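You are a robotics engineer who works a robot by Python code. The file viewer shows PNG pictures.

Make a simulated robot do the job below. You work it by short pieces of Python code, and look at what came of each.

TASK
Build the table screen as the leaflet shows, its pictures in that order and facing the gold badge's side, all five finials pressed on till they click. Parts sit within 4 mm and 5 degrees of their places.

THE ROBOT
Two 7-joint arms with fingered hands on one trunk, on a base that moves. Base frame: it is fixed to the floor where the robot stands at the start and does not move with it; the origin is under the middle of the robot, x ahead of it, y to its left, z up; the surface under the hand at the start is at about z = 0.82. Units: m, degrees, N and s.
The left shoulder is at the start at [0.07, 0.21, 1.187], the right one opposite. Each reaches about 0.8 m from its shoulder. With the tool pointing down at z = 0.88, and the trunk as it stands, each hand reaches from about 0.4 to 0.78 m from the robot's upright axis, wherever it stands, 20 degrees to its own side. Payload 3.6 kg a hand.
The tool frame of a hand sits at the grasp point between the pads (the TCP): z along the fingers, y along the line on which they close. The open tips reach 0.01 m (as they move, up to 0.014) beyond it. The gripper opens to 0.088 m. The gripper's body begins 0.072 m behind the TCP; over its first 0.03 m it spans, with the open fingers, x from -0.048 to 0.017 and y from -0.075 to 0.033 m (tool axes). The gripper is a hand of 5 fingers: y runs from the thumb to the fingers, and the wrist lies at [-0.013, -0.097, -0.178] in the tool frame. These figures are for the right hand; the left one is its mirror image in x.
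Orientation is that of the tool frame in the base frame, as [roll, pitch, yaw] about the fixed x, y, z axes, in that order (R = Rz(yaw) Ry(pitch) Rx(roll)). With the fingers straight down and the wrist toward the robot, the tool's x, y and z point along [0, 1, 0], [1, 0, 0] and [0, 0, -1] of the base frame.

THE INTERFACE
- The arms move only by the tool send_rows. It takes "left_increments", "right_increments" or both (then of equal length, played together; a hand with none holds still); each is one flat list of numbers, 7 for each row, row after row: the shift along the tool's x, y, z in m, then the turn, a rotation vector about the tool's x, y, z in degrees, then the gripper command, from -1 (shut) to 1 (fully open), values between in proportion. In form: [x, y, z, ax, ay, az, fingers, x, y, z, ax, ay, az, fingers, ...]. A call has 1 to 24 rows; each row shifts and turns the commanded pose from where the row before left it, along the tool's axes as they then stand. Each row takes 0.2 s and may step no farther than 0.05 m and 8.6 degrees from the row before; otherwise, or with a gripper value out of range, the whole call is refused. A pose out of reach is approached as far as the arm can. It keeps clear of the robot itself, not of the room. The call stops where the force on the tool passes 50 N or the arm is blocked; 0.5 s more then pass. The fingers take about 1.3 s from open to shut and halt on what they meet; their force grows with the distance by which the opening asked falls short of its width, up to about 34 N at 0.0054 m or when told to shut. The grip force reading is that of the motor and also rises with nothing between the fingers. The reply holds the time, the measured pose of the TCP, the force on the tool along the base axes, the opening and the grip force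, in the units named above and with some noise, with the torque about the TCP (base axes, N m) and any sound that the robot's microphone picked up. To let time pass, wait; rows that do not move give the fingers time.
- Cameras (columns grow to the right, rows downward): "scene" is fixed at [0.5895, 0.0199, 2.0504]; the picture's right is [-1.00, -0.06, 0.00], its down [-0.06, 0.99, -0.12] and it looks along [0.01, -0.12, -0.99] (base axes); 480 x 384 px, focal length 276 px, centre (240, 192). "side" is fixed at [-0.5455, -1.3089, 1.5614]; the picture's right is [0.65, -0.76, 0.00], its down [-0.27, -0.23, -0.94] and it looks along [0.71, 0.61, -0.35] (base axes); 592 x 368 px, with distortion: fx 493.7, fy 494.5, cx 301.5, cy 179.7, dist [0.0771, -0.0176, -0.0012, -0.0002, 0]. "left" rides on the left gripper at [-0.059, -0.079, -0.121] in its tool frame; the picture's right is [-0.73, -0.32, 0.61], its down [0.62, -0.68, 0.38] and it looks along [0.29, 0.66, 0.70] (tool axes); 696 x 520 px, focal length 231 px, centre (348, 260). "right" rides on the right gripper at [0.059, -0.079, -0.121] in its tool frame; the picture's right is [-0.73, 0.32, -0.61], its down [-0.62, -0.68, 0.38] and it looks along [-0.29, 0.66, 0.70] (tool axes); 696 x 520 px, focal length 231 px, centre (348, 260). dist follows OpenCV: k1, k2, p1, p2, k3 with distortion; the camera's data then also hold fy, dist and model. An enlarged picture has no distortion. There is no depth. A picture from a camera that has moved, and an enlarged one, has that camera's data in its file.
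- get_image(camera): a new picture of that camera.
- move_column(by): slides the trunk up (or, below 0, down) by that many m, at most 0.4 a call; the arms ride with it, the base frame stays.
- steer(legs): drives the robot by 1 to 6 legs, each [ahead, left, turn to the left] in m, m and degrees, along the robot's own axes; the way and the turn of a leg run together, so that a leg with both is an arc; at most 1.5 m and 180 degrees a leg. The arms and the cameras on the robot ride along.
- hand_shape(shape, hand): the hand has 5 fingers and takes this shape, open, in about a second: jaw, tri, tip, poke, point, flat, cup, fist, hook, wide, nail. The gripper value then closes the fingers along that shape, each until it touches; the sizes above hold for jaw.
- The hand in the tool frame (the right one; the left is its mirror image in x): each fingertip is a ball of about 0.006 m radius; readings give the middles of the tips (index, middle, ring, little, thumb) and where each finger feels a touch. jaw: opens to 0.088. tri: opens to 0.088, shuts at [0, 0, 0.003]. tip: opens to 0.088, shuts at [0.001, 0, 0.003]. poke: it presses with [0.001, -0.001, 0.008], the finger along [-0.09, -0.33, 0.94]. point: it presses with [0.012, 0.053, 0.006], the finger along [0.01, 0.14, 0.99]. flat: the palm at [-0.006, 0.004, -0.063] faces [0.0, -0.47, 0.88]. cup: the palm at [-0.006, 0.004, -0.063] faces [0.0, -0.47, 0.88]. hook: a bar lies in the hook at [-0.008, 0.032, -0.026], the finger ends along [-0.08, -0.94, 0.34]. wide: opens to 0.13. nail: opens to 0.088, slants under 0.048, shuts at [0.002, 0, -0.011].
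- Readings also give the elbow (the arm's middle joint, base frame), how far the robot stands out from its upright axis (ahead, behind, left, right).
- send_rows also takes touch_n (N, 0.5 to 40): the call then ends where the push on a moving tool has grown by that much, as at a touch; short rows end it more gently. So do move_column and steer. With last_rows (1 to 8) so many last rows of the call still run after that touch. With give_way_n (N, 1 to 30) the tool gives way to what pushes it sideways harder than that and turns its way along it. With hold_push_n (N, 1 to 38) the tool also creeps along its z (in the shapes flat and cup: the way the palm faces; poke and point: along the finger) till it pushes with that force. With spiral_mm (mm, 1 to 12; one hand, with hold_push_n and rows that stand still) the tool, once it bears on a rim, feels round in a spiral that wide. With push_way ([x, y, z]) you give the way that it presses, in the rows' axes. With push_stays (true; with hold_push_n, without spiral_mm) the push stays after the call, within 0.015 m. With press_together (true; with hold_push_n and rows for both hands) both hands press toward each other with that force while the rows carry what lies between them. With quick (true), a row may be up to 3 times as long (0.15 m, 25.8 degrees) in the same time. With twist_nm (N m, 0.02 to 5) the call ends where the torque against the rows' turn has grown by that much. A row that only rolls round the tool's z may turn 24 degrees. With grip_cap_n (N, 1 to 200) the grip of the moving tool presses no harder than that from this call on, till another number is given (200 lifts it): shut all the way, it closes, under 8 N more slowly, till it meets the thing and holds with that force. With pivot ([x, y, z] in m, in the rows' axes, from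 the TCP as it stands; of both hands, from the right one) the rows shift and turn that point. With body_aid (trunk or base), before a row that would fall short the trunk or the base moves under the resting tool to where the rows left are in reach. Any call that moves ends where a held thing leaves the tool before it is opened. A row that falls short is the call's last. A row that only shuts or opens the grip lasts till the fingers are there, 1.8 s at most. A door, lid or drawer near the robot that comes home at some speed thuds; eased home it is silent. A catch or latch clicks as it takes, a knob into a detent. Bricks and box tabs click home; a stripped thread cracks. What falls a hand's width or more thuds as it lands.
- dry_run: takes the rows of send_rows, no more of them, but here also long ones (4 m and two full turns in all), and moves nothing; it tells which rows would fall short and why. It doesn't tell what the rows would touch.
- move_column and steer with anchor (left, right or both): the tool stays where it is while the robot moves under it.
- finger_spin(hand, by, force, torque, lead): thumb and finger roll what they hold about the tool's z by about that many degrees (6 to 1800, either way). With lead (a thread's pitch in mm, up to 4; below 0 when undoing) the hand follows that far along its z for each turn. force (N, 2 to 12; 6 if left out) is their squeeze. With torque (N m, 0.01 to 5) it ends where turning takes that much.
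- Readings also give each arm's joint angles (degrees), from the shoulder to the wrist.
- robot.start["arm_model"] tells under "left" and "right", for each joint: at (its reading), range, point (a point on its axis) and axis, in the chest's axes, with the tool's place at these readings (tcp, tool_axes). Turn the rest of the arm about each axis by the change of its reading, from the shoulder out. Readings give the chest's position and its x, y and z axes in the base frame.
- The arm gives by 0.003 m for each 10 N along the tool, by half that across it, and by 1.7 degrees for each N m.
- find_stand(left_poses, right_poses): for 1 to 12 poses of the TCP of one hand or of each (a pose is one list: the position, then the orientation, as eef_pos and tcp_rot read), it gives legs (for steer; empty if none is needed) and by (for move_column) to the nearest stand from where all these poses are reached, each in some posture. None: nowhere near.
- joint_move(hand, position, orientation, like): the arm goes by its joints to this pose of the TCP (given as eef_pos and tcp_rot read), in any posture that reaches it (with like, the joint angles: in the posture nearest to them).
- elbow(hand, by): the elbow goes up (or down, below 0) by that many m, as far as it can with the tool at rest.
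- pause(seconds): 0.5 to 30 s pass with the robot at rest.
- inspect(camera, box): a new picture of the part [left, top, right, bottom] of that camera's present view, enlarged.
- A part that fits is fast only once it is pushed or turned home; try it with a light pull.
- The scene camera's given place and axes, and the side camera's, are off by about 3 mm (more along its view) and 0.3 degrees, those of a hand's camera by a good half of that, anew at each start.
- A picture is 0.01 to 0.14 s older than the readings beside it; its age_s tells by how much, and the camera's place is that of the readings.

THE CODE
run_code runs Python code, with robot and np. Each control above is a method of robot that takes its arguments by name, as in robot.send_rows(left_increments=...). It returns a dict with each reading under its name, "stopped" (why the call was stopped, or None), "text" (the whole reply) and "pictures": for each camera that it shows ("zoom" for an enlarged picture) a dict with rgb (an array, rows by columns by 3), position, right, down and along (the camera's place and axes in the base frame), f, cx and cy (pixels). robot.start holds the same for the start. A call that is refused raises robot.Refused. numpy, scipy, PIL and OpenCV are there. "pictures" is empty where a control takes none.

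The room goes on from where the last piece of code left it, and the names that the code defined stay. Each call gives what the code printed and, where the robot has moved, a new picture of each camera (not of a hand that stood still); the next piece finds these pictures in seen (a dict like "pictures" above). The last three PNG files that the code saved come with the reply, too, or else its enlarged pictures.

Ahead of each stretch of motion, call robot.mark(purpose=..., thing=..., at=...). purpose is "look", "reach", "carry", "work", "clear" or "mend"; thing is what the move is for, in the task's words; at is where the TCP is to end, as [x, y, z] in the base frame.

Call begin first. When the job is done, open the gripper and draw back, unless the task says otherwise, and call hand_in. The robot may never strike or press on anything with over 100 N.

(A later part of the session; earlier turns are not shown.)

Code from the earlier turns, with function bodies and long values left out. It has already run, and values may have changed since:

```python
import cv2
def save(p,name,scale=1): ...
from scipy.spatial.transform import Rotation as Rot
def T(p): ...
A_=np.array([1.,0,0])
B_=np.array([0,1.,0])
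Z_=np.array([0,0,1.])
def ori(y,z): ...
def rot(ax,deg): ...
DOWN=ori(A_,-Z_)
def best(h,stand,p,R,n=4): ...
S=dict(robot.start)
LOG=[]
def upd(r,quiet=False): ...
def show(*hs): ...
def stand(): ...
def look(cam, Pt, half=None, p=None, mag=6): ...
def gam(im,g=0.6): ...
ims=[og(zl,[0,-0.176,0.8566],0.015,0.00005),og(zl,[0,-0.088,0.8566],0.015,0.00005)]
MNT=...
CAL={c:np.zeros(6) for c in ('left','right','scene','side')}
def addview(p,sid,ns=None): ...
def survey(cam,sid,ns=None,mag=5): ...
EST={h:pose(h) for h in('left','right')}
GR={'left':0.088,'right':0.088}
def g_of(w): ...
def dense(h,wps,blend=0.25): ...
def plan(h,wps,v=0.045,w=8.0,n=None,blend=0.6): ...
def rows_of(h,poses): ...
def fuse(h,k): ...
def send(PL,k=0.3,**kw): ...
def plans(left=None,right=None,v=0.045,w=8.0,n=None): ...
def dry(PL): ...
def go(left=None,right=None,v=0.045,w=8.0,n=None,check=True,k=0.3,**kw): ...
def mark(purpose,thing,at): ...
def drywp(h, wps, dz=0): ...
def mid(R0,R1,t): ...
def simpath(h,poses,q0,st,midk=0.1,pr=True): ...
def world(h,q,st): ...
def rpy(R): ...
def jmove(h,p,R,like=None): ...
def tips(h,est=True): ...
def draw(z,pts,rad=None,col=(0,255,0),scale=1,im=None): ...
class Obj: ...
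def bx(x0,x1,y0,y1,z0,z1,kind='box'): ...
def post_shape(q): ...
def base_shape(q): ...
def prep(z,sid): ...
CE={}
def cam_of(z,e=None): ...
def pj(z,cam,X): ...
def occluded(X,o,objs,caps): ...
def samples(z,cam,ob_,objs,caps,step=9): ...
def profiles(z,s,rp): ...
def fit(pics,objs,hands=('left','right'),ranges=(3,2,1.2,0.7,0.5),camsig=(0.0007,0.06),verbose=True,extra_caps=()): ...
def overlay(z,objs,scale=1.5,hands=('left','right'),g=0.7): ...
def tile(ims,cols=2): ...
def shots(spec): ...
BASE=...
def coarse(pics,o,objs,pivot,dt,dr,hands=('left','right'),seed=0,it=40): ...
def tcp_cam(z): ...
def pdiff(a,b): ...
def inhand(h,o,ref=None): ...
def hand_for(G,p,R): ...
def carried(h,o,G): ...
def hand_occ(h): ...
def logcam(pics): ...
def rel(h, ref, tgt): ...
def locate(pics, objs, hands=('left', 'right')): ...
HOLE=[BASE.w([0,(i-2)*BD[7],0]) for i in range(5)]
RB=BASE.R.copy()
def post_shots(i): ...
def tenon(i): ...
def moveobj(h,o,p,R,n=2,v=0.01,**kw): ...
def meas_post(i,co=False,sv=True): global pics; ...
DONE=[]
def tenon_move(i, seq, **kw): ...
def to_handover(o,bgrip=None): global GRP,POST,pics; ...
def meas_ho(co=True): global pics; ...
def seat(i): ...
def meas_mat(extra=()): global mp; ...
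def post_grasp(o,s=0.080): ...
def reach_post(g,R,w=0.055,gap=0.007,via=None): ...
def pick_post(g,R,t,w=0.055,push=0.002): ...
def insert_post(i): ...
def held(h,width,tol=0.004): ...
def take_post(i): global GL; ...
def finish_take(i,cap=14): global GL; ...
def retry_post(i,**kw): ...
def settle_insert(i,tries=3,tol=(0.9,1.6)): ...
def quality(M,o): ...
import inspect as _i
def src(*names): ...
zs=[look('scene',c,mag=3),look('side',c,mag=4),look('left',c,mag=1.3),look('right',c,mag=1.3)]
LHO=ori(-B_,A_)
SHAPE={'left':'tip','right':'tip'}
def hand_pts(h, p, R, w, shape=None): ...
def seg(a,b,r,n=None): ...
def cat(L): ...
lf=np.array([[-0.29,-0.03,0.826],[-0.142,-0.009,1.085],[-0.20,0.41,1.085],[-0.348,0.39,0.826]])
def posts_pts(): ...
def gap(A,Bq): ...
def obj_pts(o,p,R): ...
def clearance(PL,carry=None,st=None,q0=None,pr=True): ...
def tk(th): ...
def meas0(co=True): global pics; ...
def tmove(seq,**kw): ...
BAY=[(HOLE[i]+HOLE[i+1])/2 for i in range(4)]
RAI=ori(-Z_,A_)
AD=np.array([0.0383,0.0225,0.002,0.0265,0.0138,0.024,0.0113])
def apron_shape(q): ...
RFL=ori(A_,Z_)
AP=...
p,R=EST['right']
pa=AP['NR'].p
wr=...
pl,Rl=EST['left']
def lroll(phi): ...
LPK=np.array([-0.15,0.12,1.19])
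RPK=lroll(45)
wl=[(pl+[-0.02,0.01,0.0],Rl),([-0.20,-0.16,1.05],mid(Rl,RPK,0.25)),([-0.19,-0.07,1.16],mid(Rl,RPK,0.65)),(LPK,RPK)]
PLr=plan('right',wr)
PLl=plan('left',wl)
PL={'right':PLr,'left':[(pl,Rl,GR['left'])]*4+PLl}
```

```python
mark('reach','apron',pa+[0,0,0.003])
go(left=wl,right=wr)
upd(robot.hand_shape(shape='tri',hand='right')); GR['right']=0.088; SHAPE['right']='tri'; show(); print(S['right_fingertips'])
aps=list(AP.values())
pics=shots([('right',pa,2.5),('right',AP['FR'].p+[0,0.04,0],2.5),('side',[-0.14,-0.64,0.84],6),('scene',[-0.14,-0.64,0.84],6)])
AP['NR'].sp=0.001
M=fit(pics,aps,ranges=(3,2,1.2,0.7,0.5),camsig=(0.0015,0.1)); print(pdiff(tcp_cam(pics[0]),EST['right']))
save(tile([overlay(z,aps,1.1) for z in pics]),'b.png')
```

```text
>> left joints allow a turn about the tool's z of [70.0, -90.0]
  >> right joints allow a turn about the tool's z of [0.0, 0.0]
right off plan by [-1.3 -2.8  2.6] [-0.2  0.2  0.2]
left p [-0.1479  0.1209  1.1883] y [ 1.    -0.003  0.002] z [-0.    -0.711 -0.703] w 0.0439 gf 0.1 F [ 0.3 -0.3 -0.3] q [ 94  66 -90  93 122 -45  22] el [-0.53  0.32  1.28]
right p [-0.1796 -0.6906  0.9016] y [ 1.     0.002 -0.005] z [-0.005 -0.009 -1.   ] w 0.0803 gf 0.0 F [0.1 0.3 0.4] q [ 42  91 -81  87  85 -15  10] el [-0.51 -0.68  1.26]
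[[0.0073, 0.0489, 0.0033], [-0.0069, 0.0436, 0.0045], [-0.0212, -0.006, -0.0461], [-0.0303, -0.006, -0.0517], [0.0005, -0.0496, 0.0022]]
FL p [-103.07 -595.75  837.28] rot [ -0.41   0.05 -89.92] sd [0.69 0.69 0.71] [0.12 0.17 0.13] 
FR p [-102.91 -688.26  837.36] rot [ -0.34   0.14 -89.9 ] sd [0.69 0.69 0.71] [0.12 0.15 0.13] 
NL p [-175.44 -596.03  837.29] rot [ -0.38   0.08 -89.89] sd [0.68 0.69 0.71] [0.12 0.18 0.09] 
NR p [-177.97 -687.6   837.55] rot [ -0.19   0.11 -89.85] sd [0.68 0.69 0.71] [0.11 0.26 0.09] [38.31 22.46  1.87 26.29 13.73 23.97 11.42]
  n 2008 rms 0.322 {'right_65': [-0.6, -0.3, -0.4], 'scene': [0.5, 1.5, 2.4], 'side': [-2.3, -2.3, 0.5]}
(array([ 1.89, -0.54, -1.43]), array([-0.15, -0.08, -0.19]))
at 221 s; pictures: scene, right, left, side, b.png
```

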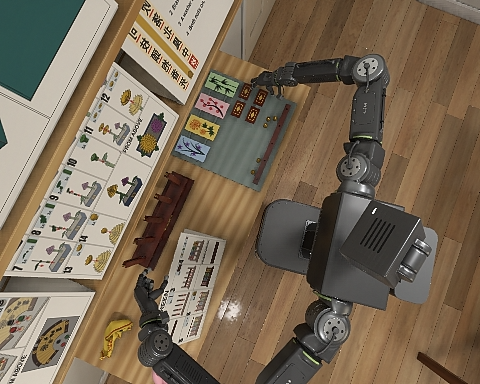

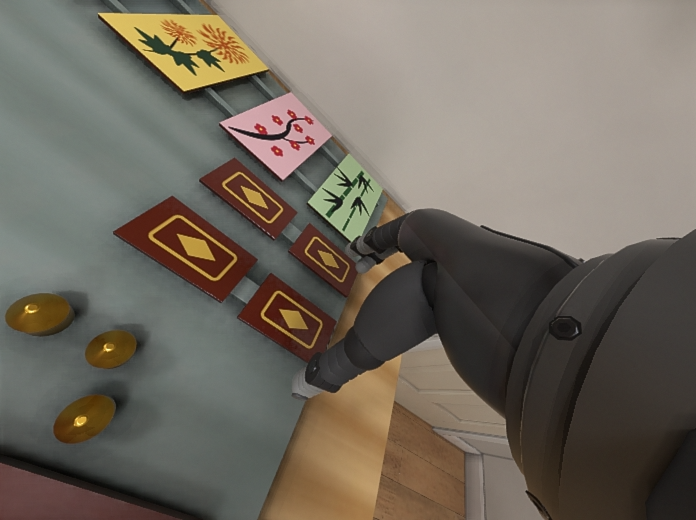

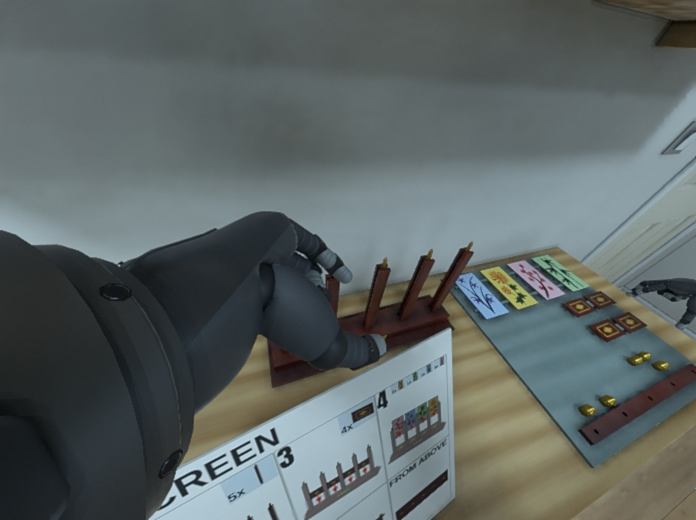

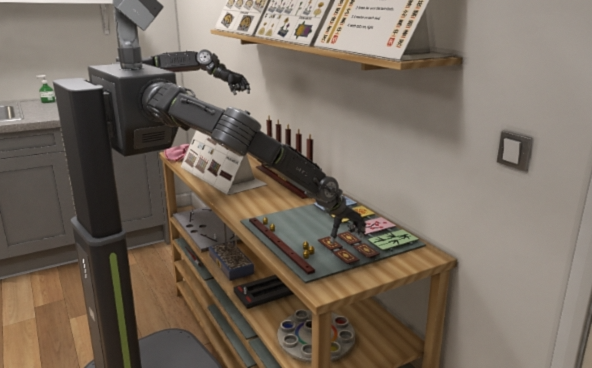

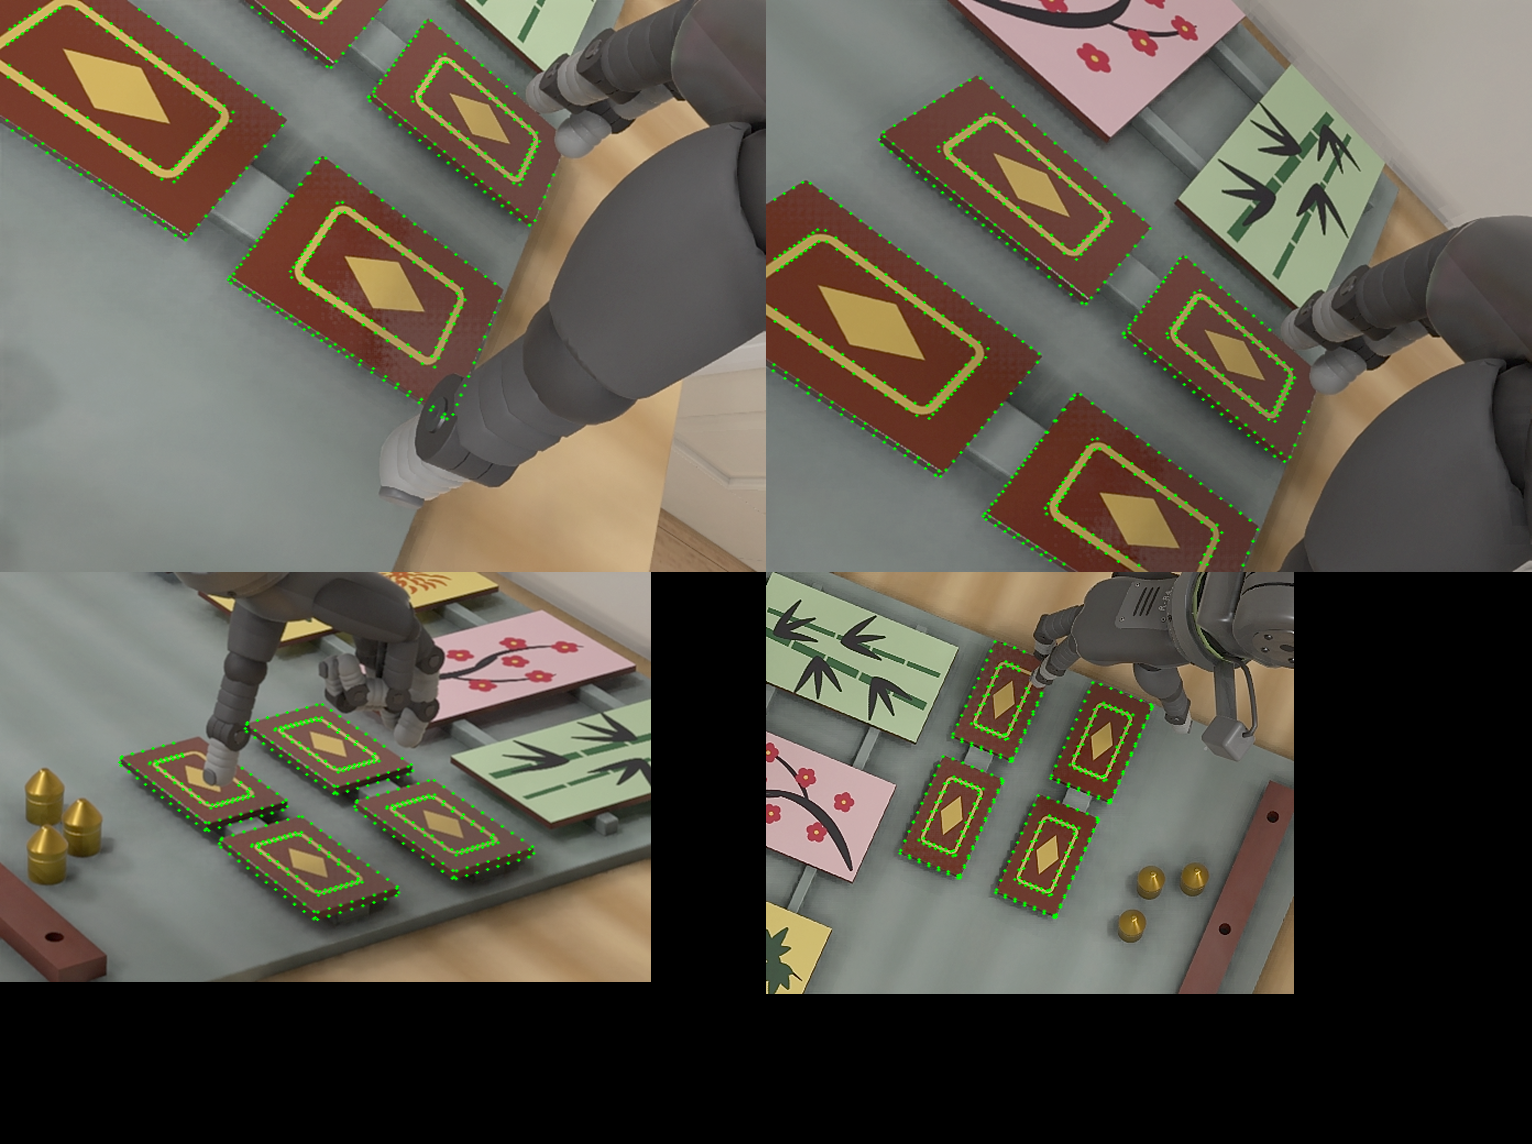

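```python
AD=AP['NR'].par.copy(); AP['NR'].sp=None
for o in aps: o.par=AD.copy()
def plate_grasp(o,dz=0.003,dy=0.0):
    y=o.R[:,1].copy(); y[2]=0; R=ori(y,-Z_); return o.p+[0,0,dz]+R[:,1]*dy,R
def meas_mat(o,others=None):
    global pics
    others=others or [x for x in aps if x is not o and abs(x.p[2]-0.838)<0.01]
    pics=shots([('right',o.p,2.2),('right',o.p+[0.03,0.08,0],2.0)])
    for x in others: x.st=None
    o.st=0.002;o.sr=1.0
    locate(pics,[o]+others) if others else None
    fit(pics,[o]+others,ranges=(3,2,1.2,0.7,0.5)); tr=tcp_cam(pics[0]); G=inhand('right',o,tr)
    print('in tool',(G[0]*1000).round(1),np.degrees(Rot.from_matrix(G[1]@(DOWN.T@RFL).T).as_rotvec()).round(1),'off',pdiff(tr,EST['right']),'\n',(np.array(S['right_fingertips'])[[0,1,4]]*1000).round(1).tolist())
    save(tile([overlay(z,[o]+others,1.1) for z in pics]),'b.png'); return tr
o=AP['NR']; tr=tcp_cam(pics[0]); ga,Ra=plate_grasp(o)
pc,Rc=rel('right',tr,(ga,Ra))
go(right=[(pc+[0,0,0.03],Rc,0.066),(pc+[0,0,0.013],Rc,0.058)],v=0.02,k=0); show('right'); tr=meas_mat(o)
```

```text
>> right joints allow a turn about the tool's z of [0.0, 0.0]
right p [-0.1791 -0.6862  0.8564] y [1.    0.002 0.003] z [ 0.003  0.    -1.   ] w 0.0561 gf 0.1 F [0.  0.2 0.5] q [ 39  85 -83  81  85  -9  11] el [-0.49 -0.68  1.23]
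NR p [-177.8  -687.61  837.18] rot [  0.03   0.25 -89.75] sd [0.21 0.12 0.35] [0.27 0.31 0.16] 
  n 940 rms 0.261 {'right_66': [-0.9, 0.6, 1.5]}
in tool [-0.3  0.3 15.1] [ 0.3  0.2 -0.2] off (array([ 1.72, -0.25, -2.67]), array([-0.14, -0.28, -0.3 ])) 
 [[5.9, 34.9, 4.1], [-6.8, 33.1, 2.5], [0.1, -32.3, 1.1]]
at 223 s; pictures: scene, right, side, b.png
```

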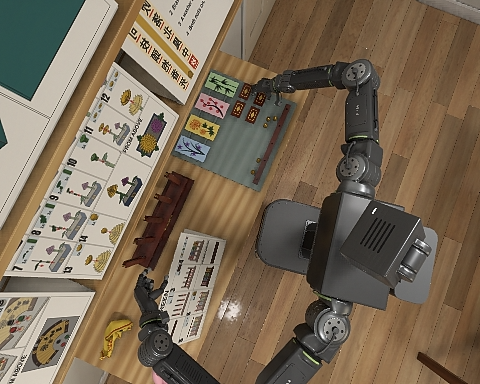

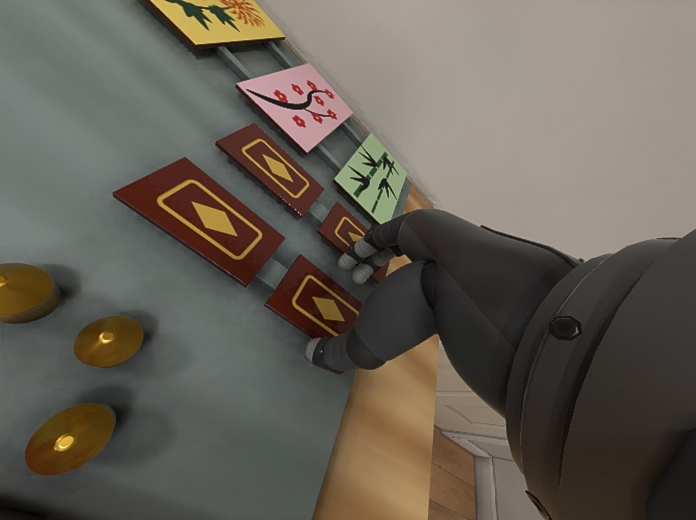

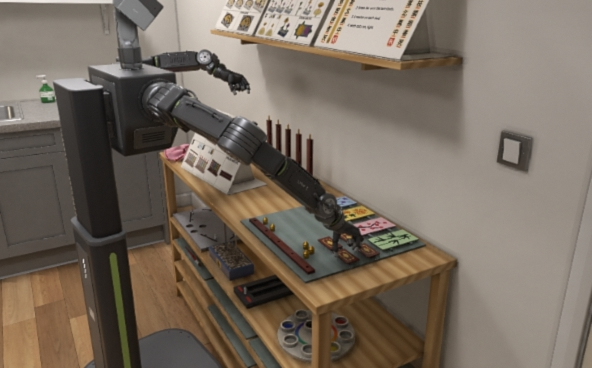

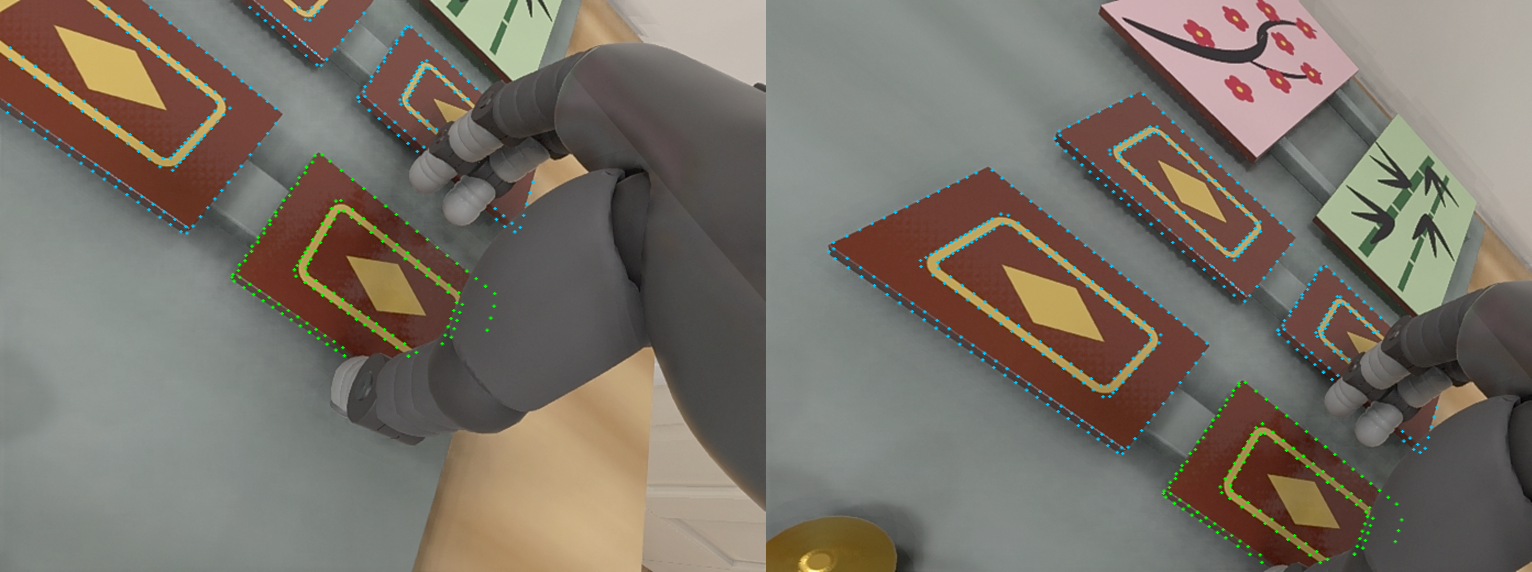

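```python
ft=[];pp=[]
for k in range(6):
    r=robot.get_image(camera='side'); ft.append(r['right_fingertips']); pp.append(T(r['right_eef_pos']))
ft=np.mean(ft,0); print((ft*1000).round(1),np.mean(pp,0),np.std(pp,0))
zs=shots([('right',tr[0],4),('side',tr[0],6),('scene',tr[0],6)])
ims=[]
for z in zs:
    cam=cam_of(z,CE[pics[0]['sid']] if z['cam']=='right' else None); sc=1.3 if z['cam']=='right' else 3
    im=cv2.resize(gam(z['rgb'],0.6),None,fx=sc,fy=sc,interpolation=cv2.INTER_CUBIC)
    X=tr[0]+ft[[0,1,4]]@tr[1].T; uv,d=pj(z,cam,X)
    for u,dd in zip(uv,d): cv2.circle(im,tuple(int(round(t*8)) for t in u*sc-0.5),int(8*0.006*z['f']*sc/dd),(0,255,0),1,cv2.LINE_AA,3)
    s=samples(z,cam,o,[o],[])
    for u in s['uv']: cv2.circle(im,tuple(int(round(t*8)) for t in u*sc-0.5),8,(0,255,255),-1,cv2.LINE_AA,3)
    if sc==3:
        c=(uv.mean(0)*sc).astype(int); im=im[max(0,c[1]-330):c[1]+330,max(0,c[0]-400):c[0]+400]
    ims.append(im)
save(tile(ims),'a.png'); print(CAL,MNT['right'])
```

```text
Traceback (most recent call last):
  File "code100", line 3, in <module>
    r=robot.get_image(camera='side'); ft.append(r['right_fingertips']); pp.append(T(r['right_eef_pos']))
                                                ~^^^^^^^^^^^^^^^^^^^^
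KeyError: 'right_fingertips'
at 223 s; pictures: none, as the robot has not moved
```

```python
ft=np.array(S['right_fingertips'])
def tipview(h,tr,objs,cams,name='a.png',sid=None):
    ft=np.array(S[h+'_fingertips']); zs=shots([(c,tr[0],m) for c,m in cams]); ims=[]
    for z in zs:
        cam=cam_of(z,CE[sid] if (z['cam']==h and sid) else None); sc=1.3 if z['cam'] in('right','left') else 3
        im=cv2.resize(gam(z['rgb'],0.6),None,fx=sc,fy=sc,interpolation=cv2.INTER_CUBIC)
        X=tr[0]+ft[[0,1,4]]@tr[1].T; uv,d=pj(z,cam,X)
        for u,dd in zip(uv,d): cv2.circle(im,tuple(int(round(t*8)) for t in u*sc-0.5),int(8*0.006*z['f']*sc/dd),(0,255,0),1,cv2.LINE_AA,3)
        for o in objs:
            s=samples(z,cam,o,objs,[])
            if s is None: continue
            for u in s['uv']: cv2.circle(im,tuple(int(round(t*8)) for t in u*sc-0.5),8,(0,255,255),-1,cv2.LINE_AA,3)
        if sc==3:
            c=(uv.mean(0)*sc).astype(int); im=im[max(0,c[1]-330):c[1]+330,max(0,c[0]-400):c[0]+400]
        ims.append(im)
    save(tile(ims),name)
tipview('right',tr,[o],[('right',4),('side',6),('scene',6)],sid=pics[0]['sid']); print(CAL,MNT['right'])
```

```text
{'left': array([ 0.0003,  0.0002, -0.0004, -0.0005,  0.0024,  0.0004]), 'right': array([-0.    , -0.0005,  0.0012,  0.0005, -0.0011, -0.0014]), 'scene': array([-0.0012,  0.0018,  0.0005,  0.    ,  0.003 ,  0.0002]), 'side': array([ 0.002 ,  0.0008,  0.0011,  0.0004, -0.0048, -0.0008])} (array([ 0.0588, -0.0786, -0.1214]), array([[-0.7255,  0.3231, -0.6077],
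       [-0.6241, -0.6811,  0.383 ],
       [-0.2901,  0.6571,  0.6958]]))
at 223 s; pictures: a.png
```

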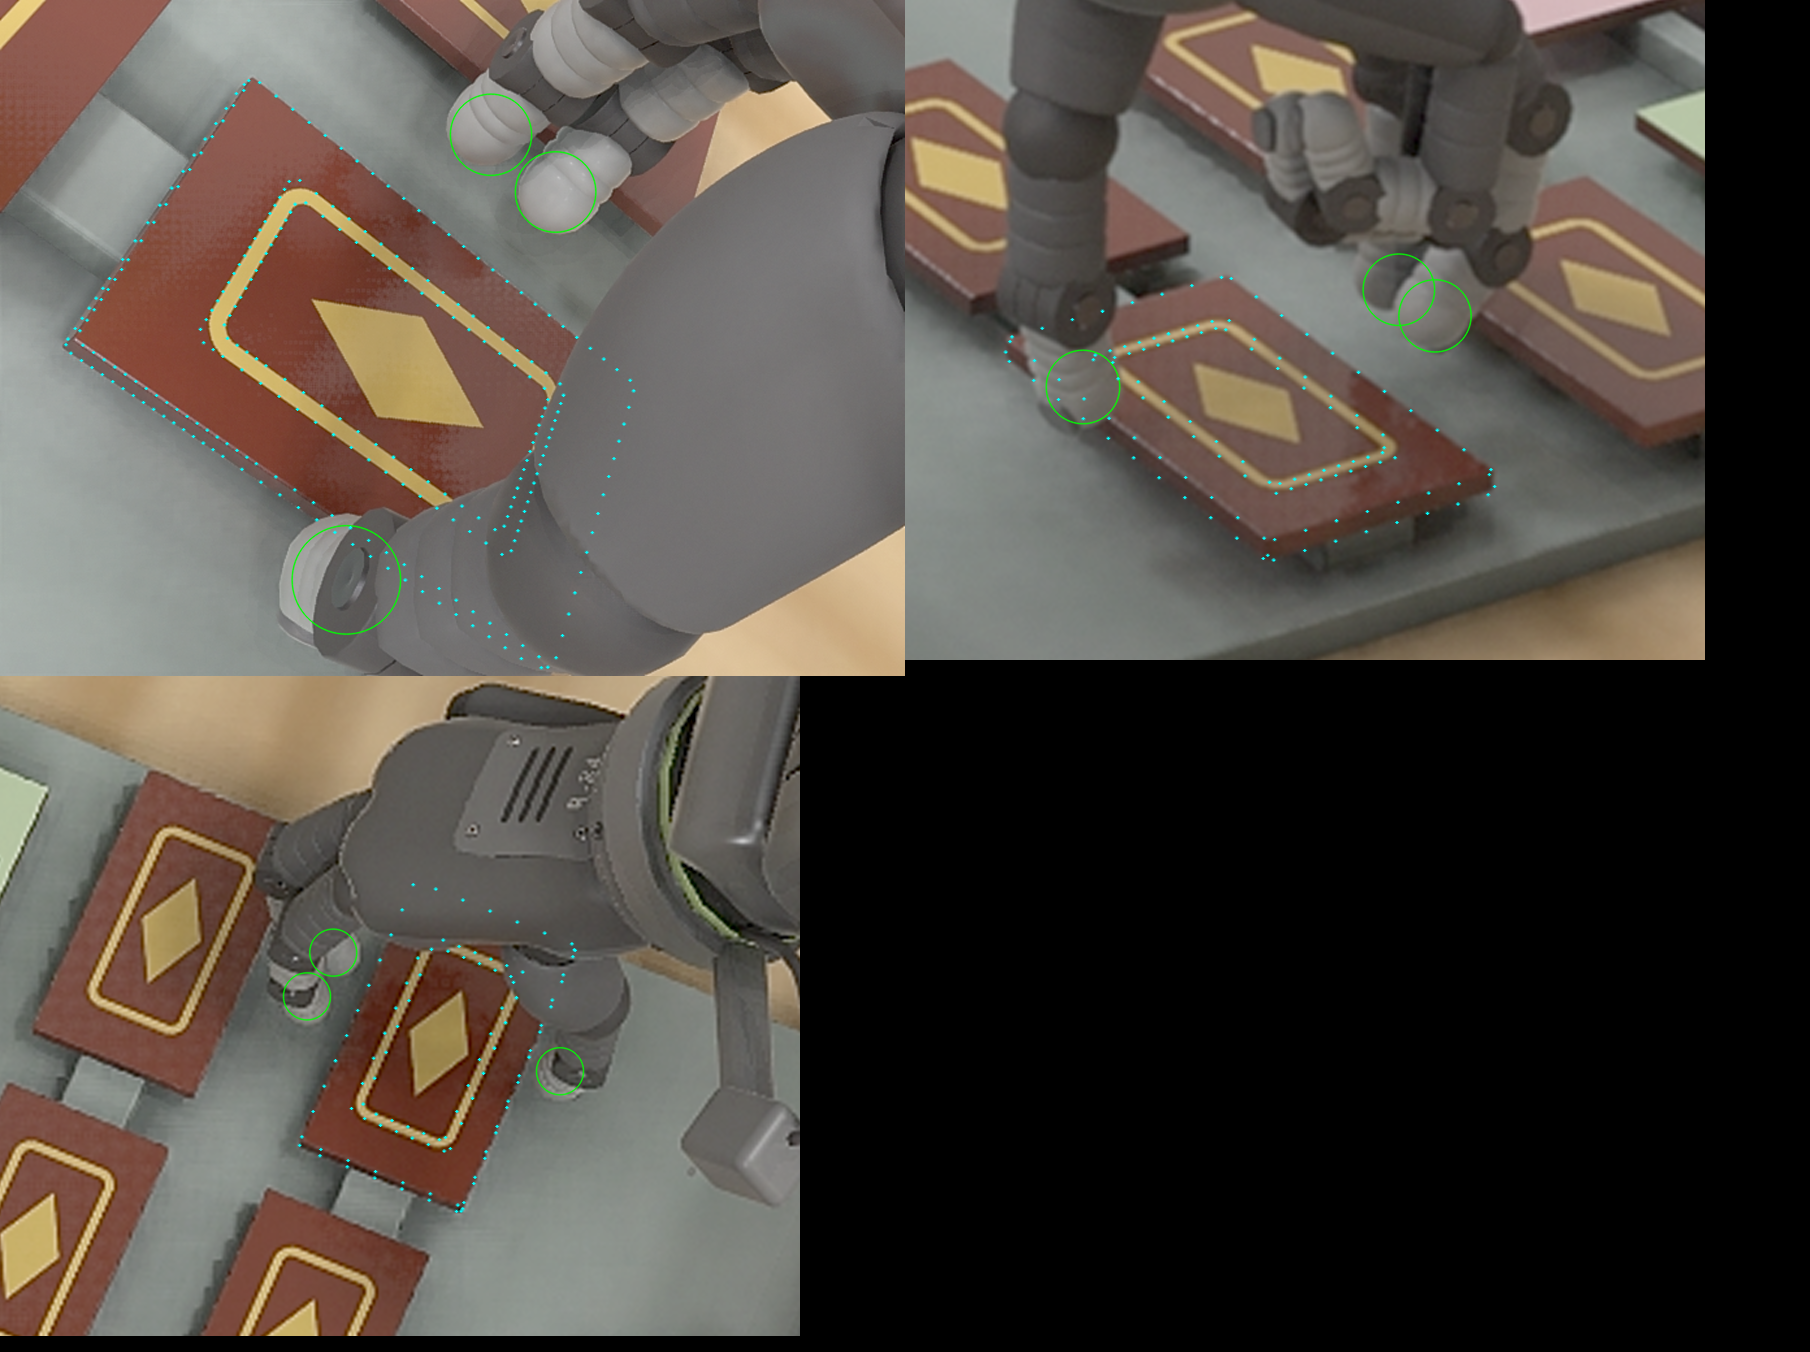

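```python
ga,Ra=plate_grasp(o,dz=0.0022,dy=-0.001); pc,Rc=rel('right',tr,(ga,Ra))
send({'right':[(pc+[0,0,0.006],Rc,0.056),(pc+[0,0,0.001],Rc,0.056),(pc,Rc,0.056),(pc,Rc,0.0),(pc,Rc,0.0)]},k=0,grip_cap_n=10); show('right'); tr=meas_mat(o)
```

```text
>> left_mean force [-0.06, -0.01, -0.28]
  >> right_mean force [0.13, 0.01, 0.09]
  >> right_touch [[0.007, 0.02, 0.0036], [-0.0071, 0.0206, 0.0042], None, None, [0.0008, -0.0249, 0.0028]]
  >> right joints allow a turn about the tool's z of [0.0, 0.0]
right p [-0.1792 -0.6861  0.8422] y [ 1.     0.009 -0.005] z [-0.005 -0.002 -1.   ] w 0.0381 gf 10.2 F [0.3 0.2 0.2] q [ 38  84 -83  78  90  -8   5] el [-0.49 -0.68  1.23]
NR p [-179.58 -687.44  837.61] rot [ -0.09   0.29 -91.1 ] sd [0.45 0.16 0.69] [0.5  0.57 0.29] 
  n 825 rms 0.281 {'right_68': [-0.3, 1.3, 0.5]}
in tool [ 0.6 -1.1  1.8] [0.  0.2 1.5] off (array([ 2.09, -0.69, -2.6 ]), array([-0.21, -0.08, -0.1 ])) 
 [[6.7, 23.8, 2.6], [-6.4, 23.6, 3.5], [0.2, -28.7, 3.1]]
at 225 s; pictures: scene, right, side, b.png
```

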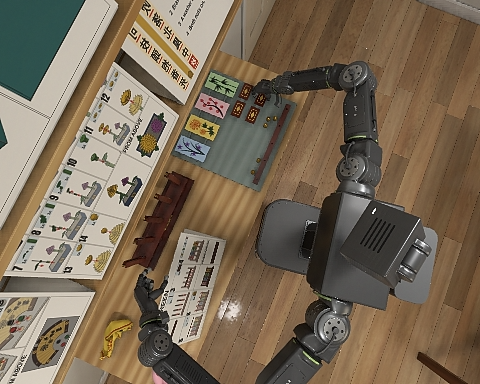

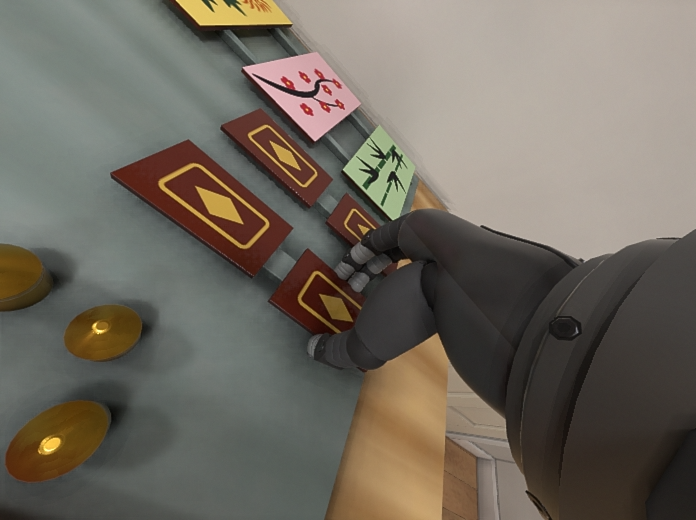

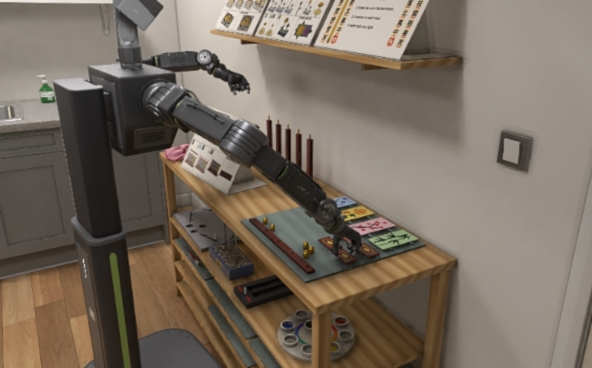

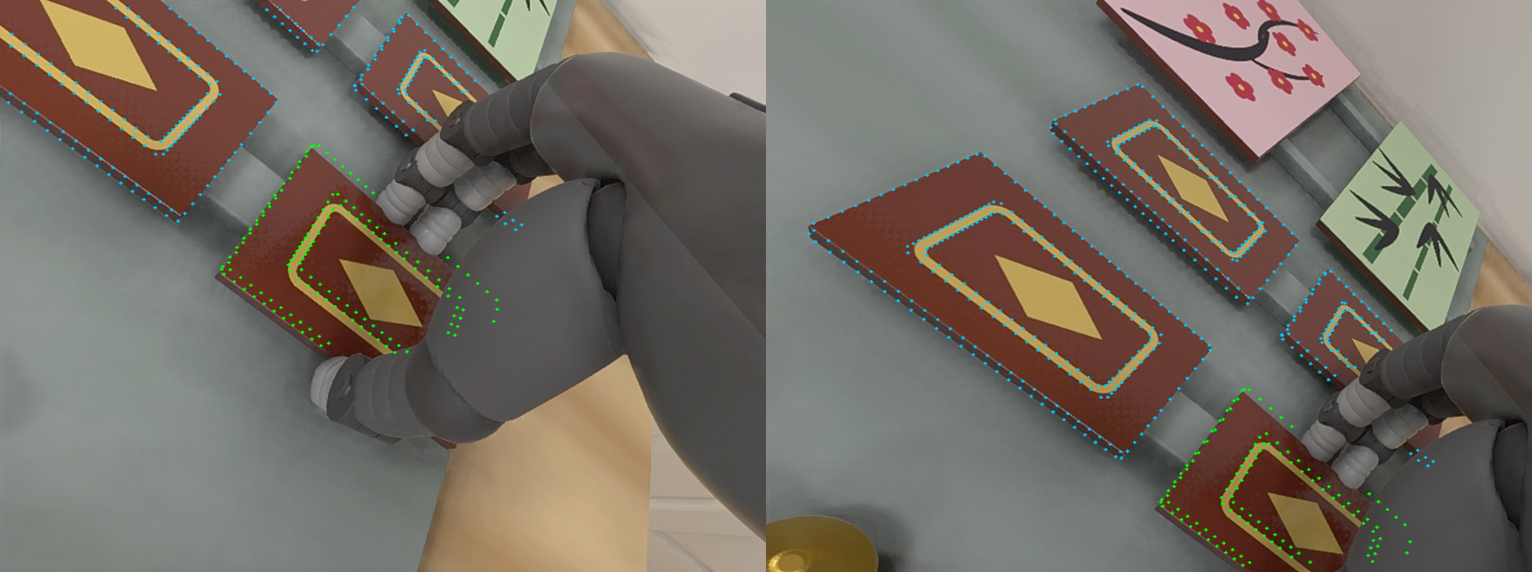

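```python
others=[x for x in aps if x is not o]
print(coarse(pics,o,aps,o.p,0.004,[2,2,3])); fit(pics,aps,ranges=(1.2,0.7,0.5)); tr=tcp_cam(pics[0]); Gt=inhand('right',o,tr); print(Gt)
VIA=rot(A_-Z_,90)@DOWN
if VIA[1,1]<0: VIA=rot(A_-Z_,-90)@DOWN
print(VIA.round(2))
RAP=RB@ori(-Z_,-A_)   # apron in the screen
TOP=0.8568+0.1894
def apron_path(o,G,i,h=0.026):
    p0,R0=EST['right']; pr,Rr=hand_for(G,[BAY[i][0],BAY[i][1],TOP+h+AD[1]],RAP)
    return [(p0+[0,0,0.035],R0),(p0+[0.005,0.04,0.09],mid(R0,VIA,0.2)),([-0.12,(p0[1]+pr[1])/2-0.02,1.03],VIA),(pr+[-0.06,-0.05,0.012],mid(VIA,Rr,0.8)),(pr+[-0.02,-0.003,0.004],Rr),(pr,Rr)]
wr=apron_path(o,Gt,0); PL=plans(right=wr); clearance(PL,('right',o,Gt)); print(dry(PL)); _=simpath('right',PL['right'][::2],S['right_joint angles'],stand())
```

```text
(array([-0.0012, -0.0004, -0.0018,  0.5327, -0.52  ,  0.0066]), np.float64(-1466.6))
NR p [-181.57 -687.49  837.12] rot [  0.23   0.29 -91.17] sd [0.39 0.14 0.61] [0.38 0.47 0.24] 
  n 889 rms 0.264 {'right_68': [-0.3, 1.3, 0.5]}
(array([ 0.0006, -0.0031,  0.0023]), array([[-0.9996, -0.028 , -0.0069],
       [-0.028 ,  0.9996, -0.003 ],
       [ 0.007 , -0.0028, -1.    ]]))
[[-0.71  0.5   0.5 ]
 [ 0.    0.71 -0.71]
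 [-0.71 -0.5  -0.5 ]]
n 25 {'Ljm': (25, 24), 'Rjm': (2, 14), 'Rpost': (21, 24), 'Rtable': (23, 0), 'o-post': (6, 24), 'o-table': (31, 0)} {'right': [94, 12, -112, 83, 40, -69, -82]}
every row is in reach
[-0.18  -0.687  0.864] [ 37  85 -78  80  89 -12   5] e0.000 el [-0.5  -0.68  1.23] wr [-0.28 -0.7   1.04]
[-0.177 -0.657  0.919] [ 39  91 -73  95  61 -23  22] e0.000 el [-0.51 -0.69  1.26] wr [-0.27 -0.66  1.1 ]
[-0.167 -0.612  0.948] [ 41  90 -69 106  47 -35  22] e0.000 el [-0.51 -0.68  1.26] wr [-0.26 -0.6   1.13]
[-0.154 -0.564  0.97 ] [ 43  85 -65 113  39 -49  14] e0.000 el [-0.49 -0.68  1.24] wr [-0.26 -0.53  1.14]
[-0.142 -0.515  0.991] [ 47  78 -65 118  34 -61   4] e0.000 el [-0.46 -0.66  1.22] wr [-0.25 -0.47  1.16]
[-0.13  -0.467  1.013] [ 55  70 -71 121  30 -71  -7] e0.000 el [-0.43 -0.64  1.21] wr [-0.25 -0.41  1.17]
[-0.117 -0.417  1.034] [ 66  62 -82 121  28 -78 -16] e0.000 el [-0.39 -0.62  1.21] wr [-0.25 -0.36  1.18]
[-0.105 -0.364  1.05 ] [  87   51 -104  119   31  -79  -18] e0.000 el [-0.34 -0.57  1.25] wr [-0.25 -0.3   1.18]
[-0.093 -0.31   1.066] [  97   40 -114  116   35  -79  -24] e0.000 el [-0.3  -0.52  1.29] wr [-0.25 -0.25  1.19]
[-0.081 -0.256  1.082] [ 102   29 -120  111   39  -77  -33] e0.000 el [-0.29 -0.47  1.32] wr [-0.24 -0.21  1.19]
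[-0.068 -0.202  1.098] [ 105   20 -121  105   43  -75  -46] e0.000 el [-0.28 -0.42  1.34] wr [-0.24 -0.17  1.2 ]
[-0.042 -0.156  1.099] [ 102   14 -119   95   43  -71  -65] e0.000 el [-0.28 -0.39  1.32] wr [-0.22 -0.13  1.2 ]
[-0.004 -0.132  1.092] [  96   12 -114   83   41  -67  -81] e0.000 el [-0.27 -0.38  1.29] wr [-0.18 -0.12  1.19]
at 225 s; pictures: scene, side
```

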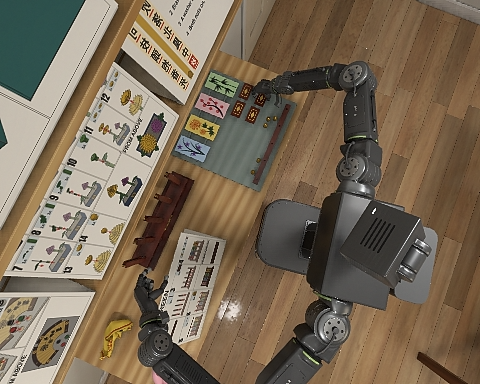

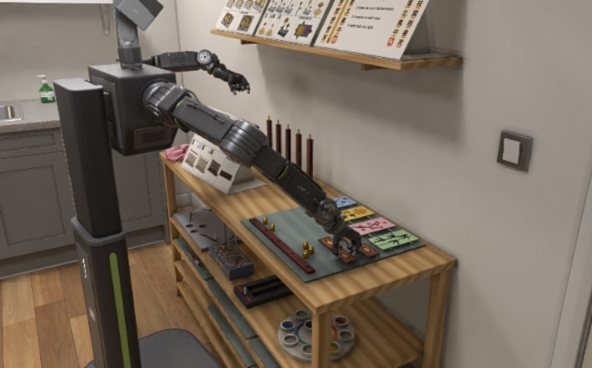

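```python
VIA=rot(Z_,28)@VIA
wr=apron_path(o,Gt,0,h=0.028); PL=plans(right=wr); res,_=clearance(PL,('right',o,Gt)); assert res['o-post'][0]>0.005
G=inhand('right',o); GR['right']=0.0
mark('carry','apron',wr[-1][0]); go(right=wr); show('right'); print(S['right_fingertips'])
carried('right',o,Gt)
FIX=[BASE]+DONE
def bay_err(o,i,hy):
    # bottom corners against the groove centres (mm): a, b, height over the post tops
    P={int(np.argmin([np.linalg.norm(d.p-h) for h in HOLE])):d for d in DONE}; r,l=P[i].w([0,0,0.1894]),P[i+1].w([0,0,0.1894]); c=(r+l)/2
    X=np.array([o.w([sx*o.par[0],sy*hy,0]) for sx in(-1,1) for sy in(-1,1)]); X=X[np.argsort(X[:,2])[:2]]; X=X[np.argsort(X[:,1])]
    E=np.array([X[0]-r,X[1]-l])@RB; E[0,1]-=0.044-o.par[0]; E[1,1]+=0.044-o.par[0]; n=o.R[:,2]@RB
    return (E*1000).round(2),round(float(np.degrees(np.arcsin(n[2]))),2)
def meas_plate(o,i,h='right',co=True,extra=(),dt=0.004,dr=(4,4,4),cams=None):
    global pics
    c=np.array([BAY[i][0],BAY[i][1],TOP]); cm=c+[0,0,0.012]
    pics=shots(cams or [('right',cm,2.0),('right',c-[0,0,0.12],1.4),('left',cm,4.5),('left',c-[0,0,0.1],2.2),('scene',cm,6),('side',cm,6)])
    ob=FIX+[o]+list(extra); o.st=0.004;o.sr=4
    locate(pics,ob)
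    if co: print(coarse(pics,o,ob,EST[h][0],dt,list(dr)))
    fit(pics,ob,ranges=(2,1.2,0.7,0.5)); print('bay',*bay_err(o,i,o.par[1]),LOG[-1].get(h+'_touch'))
    save(tile([overlay(z,ob,1.0 if z['cam'] in('left','right') else 1.3) for z in pics]),'b.png')
meas_plate(o,0)
```

```text
n 26 {'Ljm': (25, 25), 'Rjm': (6, 20), 'Rpost': (22, 25), 'Rtable': (23, 0), 'o-post': (7, 25), 'o-table': (30, 0)} {'right': [94, 12, -111, 83, 40, -69, -83]}
  >> right_touch [[0.0078, 0.0203, 0.0032], [-0.0072, 0.0187, 0.0036], None, None, [-0.0004, -0.026, 0.0028]]
  >> right joints allow a turn about the tool's z of [230.0, -50.0]
  >> right_touch [[0.0073, 0.0196, 0.0023], [-0.0065, 0.0187, 0.0029], None, None, [0.0007, -0.0263, 0.0025]]
  >> right joints allow a turn about the tool's z of [110.0, -50.0]
right p [-0.0025 -0.1315  1.0924] y [ 0.002 -0.03  -1.   ] z [1.    0.009 0.002] w 0.0381 gf 10.4 F [ 0.3 -0.3  0.8] q [  98   12 -115   86   42  -68  -79] el [-0.26 -0.38  1.3 ]
[[0.0062, 0.0231, 0.0028], [-0.007, 0.0217, 0.0034], [-0.0209, -0.0043, -0.0552], [-0.0306, -0.0052, -0.06], [0.0006, -0.0298, 0.0029]]
(array([ 0.0018,  0.0015,  0.0004,  0.2506, -0.9068,  1.7105]), np.float64(-2711.0))
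NR p [   0.71 -130.68 1096.86] rot [-68.71 -70.65  70.61] sd [0.08 0.07 0.11] [0.12 0.15 0.1 ] 
  n 2647 rms 0.337 {'left_69': [-0.1, -0.4, 1.4], 'right_69': [1.1, 1.9, 0.0], 'scene': [-0.1, -0.2, -0.3], 'side': [-0.2, -0.4, -0.0]}
bay [[ 3.24  1.62 28.31]
 [ 0.63  1.57 27.87]] -0.23 [[0.0073, 0.0196, 0.0023], [-0.0065, 0.0187, 0.0029], None, None, [0.0007, -0.0263, 0.0025]]
at 233 s; pictures: scene, right, side, b.png
```

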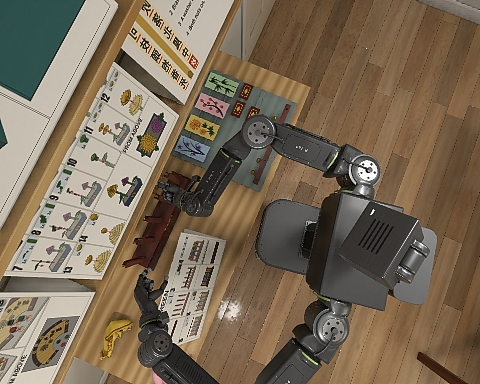

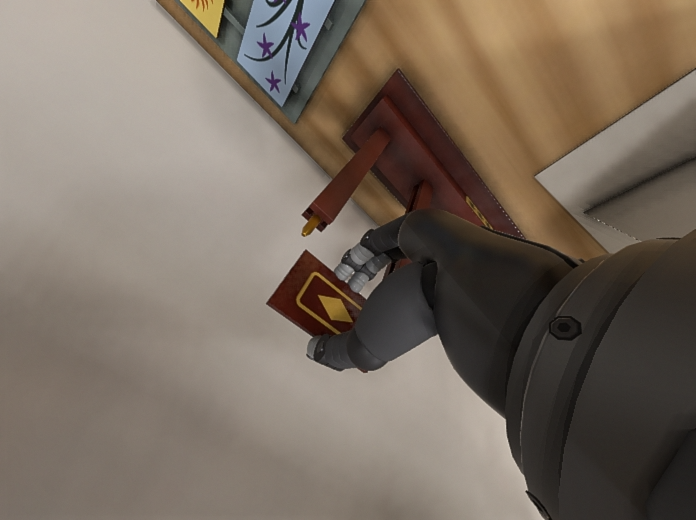

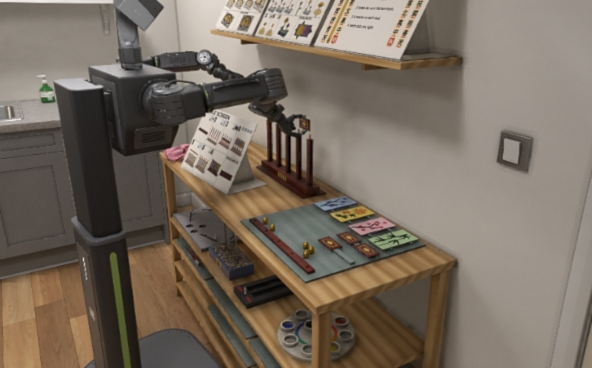

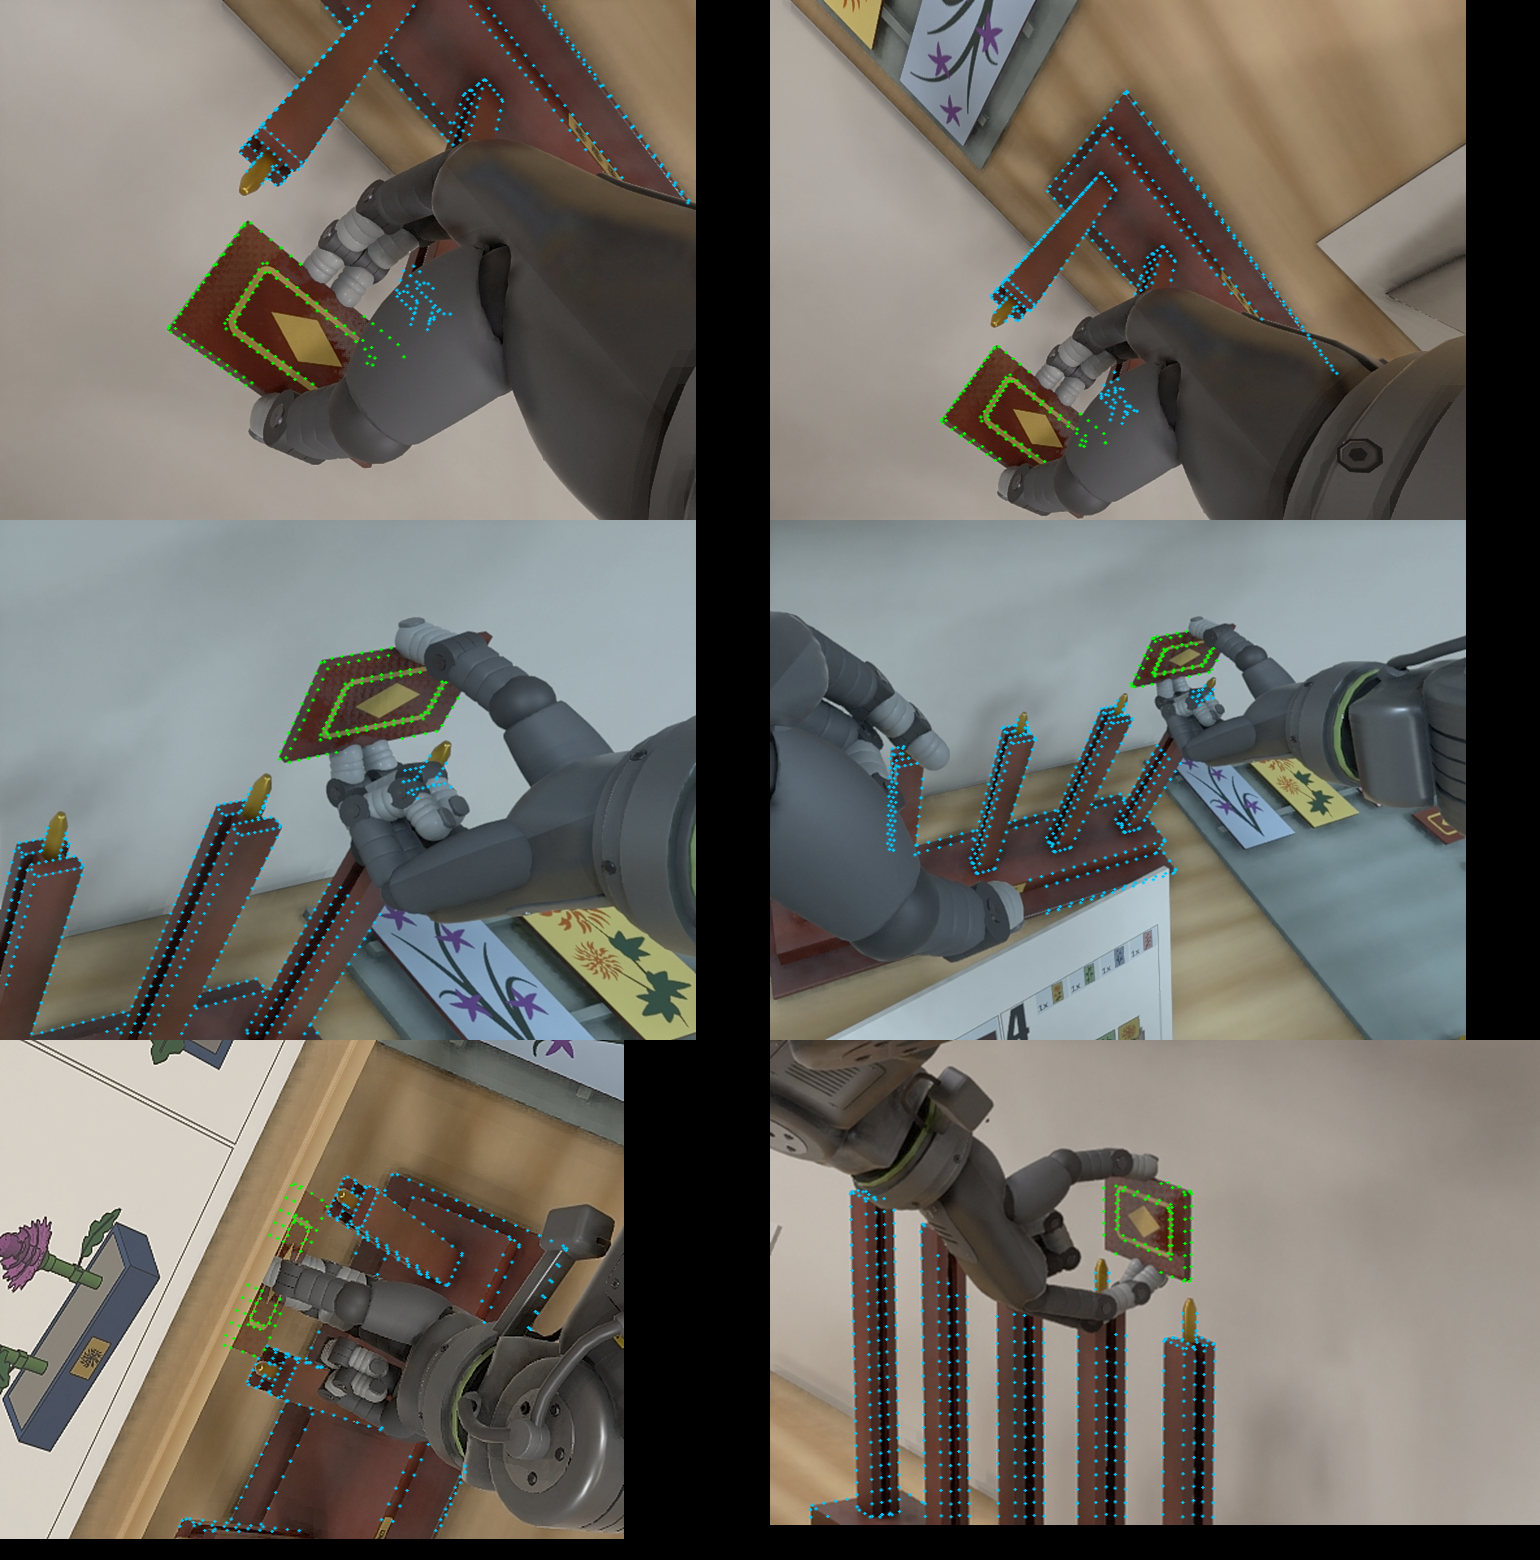

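```python
SHELF=Obj('shelf',lambda q:[bx(-0.0915,0.12,-0.85,0.5,1.3845,1.406,'occ')],[0,0,0])
e1=(lf[3]-lf[0])/np.linalg.norm(lf[3]-lf[0]); e2=lf[1]-lf[0]; L2=np.linalg.norm(e2); e2/=L2
LEAFO=Obj('leaf',lambda q:[bx(-0.003,0.425,0,L2+0.002,-0.003,0.003,'occ')],lf[0],ori(e2,np.cross(e1,e2)))
FIX=[BASE]+DONE+[SHELF,LEAFO]
t0=HOLE[0]+[0,0,0.192]; t1=HOLE[1]+[0,0,0.192]
zr=prep(look('right',t0,mag=7),pics[0]['sid']); zl=prep(look('left',t1,mag=10),pics[2]['sid'])
save(tile([cv2.resize(gam(zr['rgb'],0.5),None,fx=1.2,fy=1.2),overlay(zr,FIX+[o],1.2,g=0.5),cv2.resize(gam(zl['rgb'],0.5),None,fx=1.2,fy=1.2),overlay(zl,FIX+[o],1.2,g=0.5)]),'a.png')
print([(d.name,(d.w([0,0,0.19])*1000).round(1)) for d in DONE])
```

```text
[('post5', array([  -1.7,  175.9, 1046.8])), ('post4', array([  -1.4,   87.8, 1047. ])), ('post3', array([  -1.2,   -0.3, 1047.1])), ('post2', array([  -1. ,  -88.3, 1047. ])), ('post5', array([  -1.3, -176.3, 1046.8]))]
at 233 s; pictures: a.png
```

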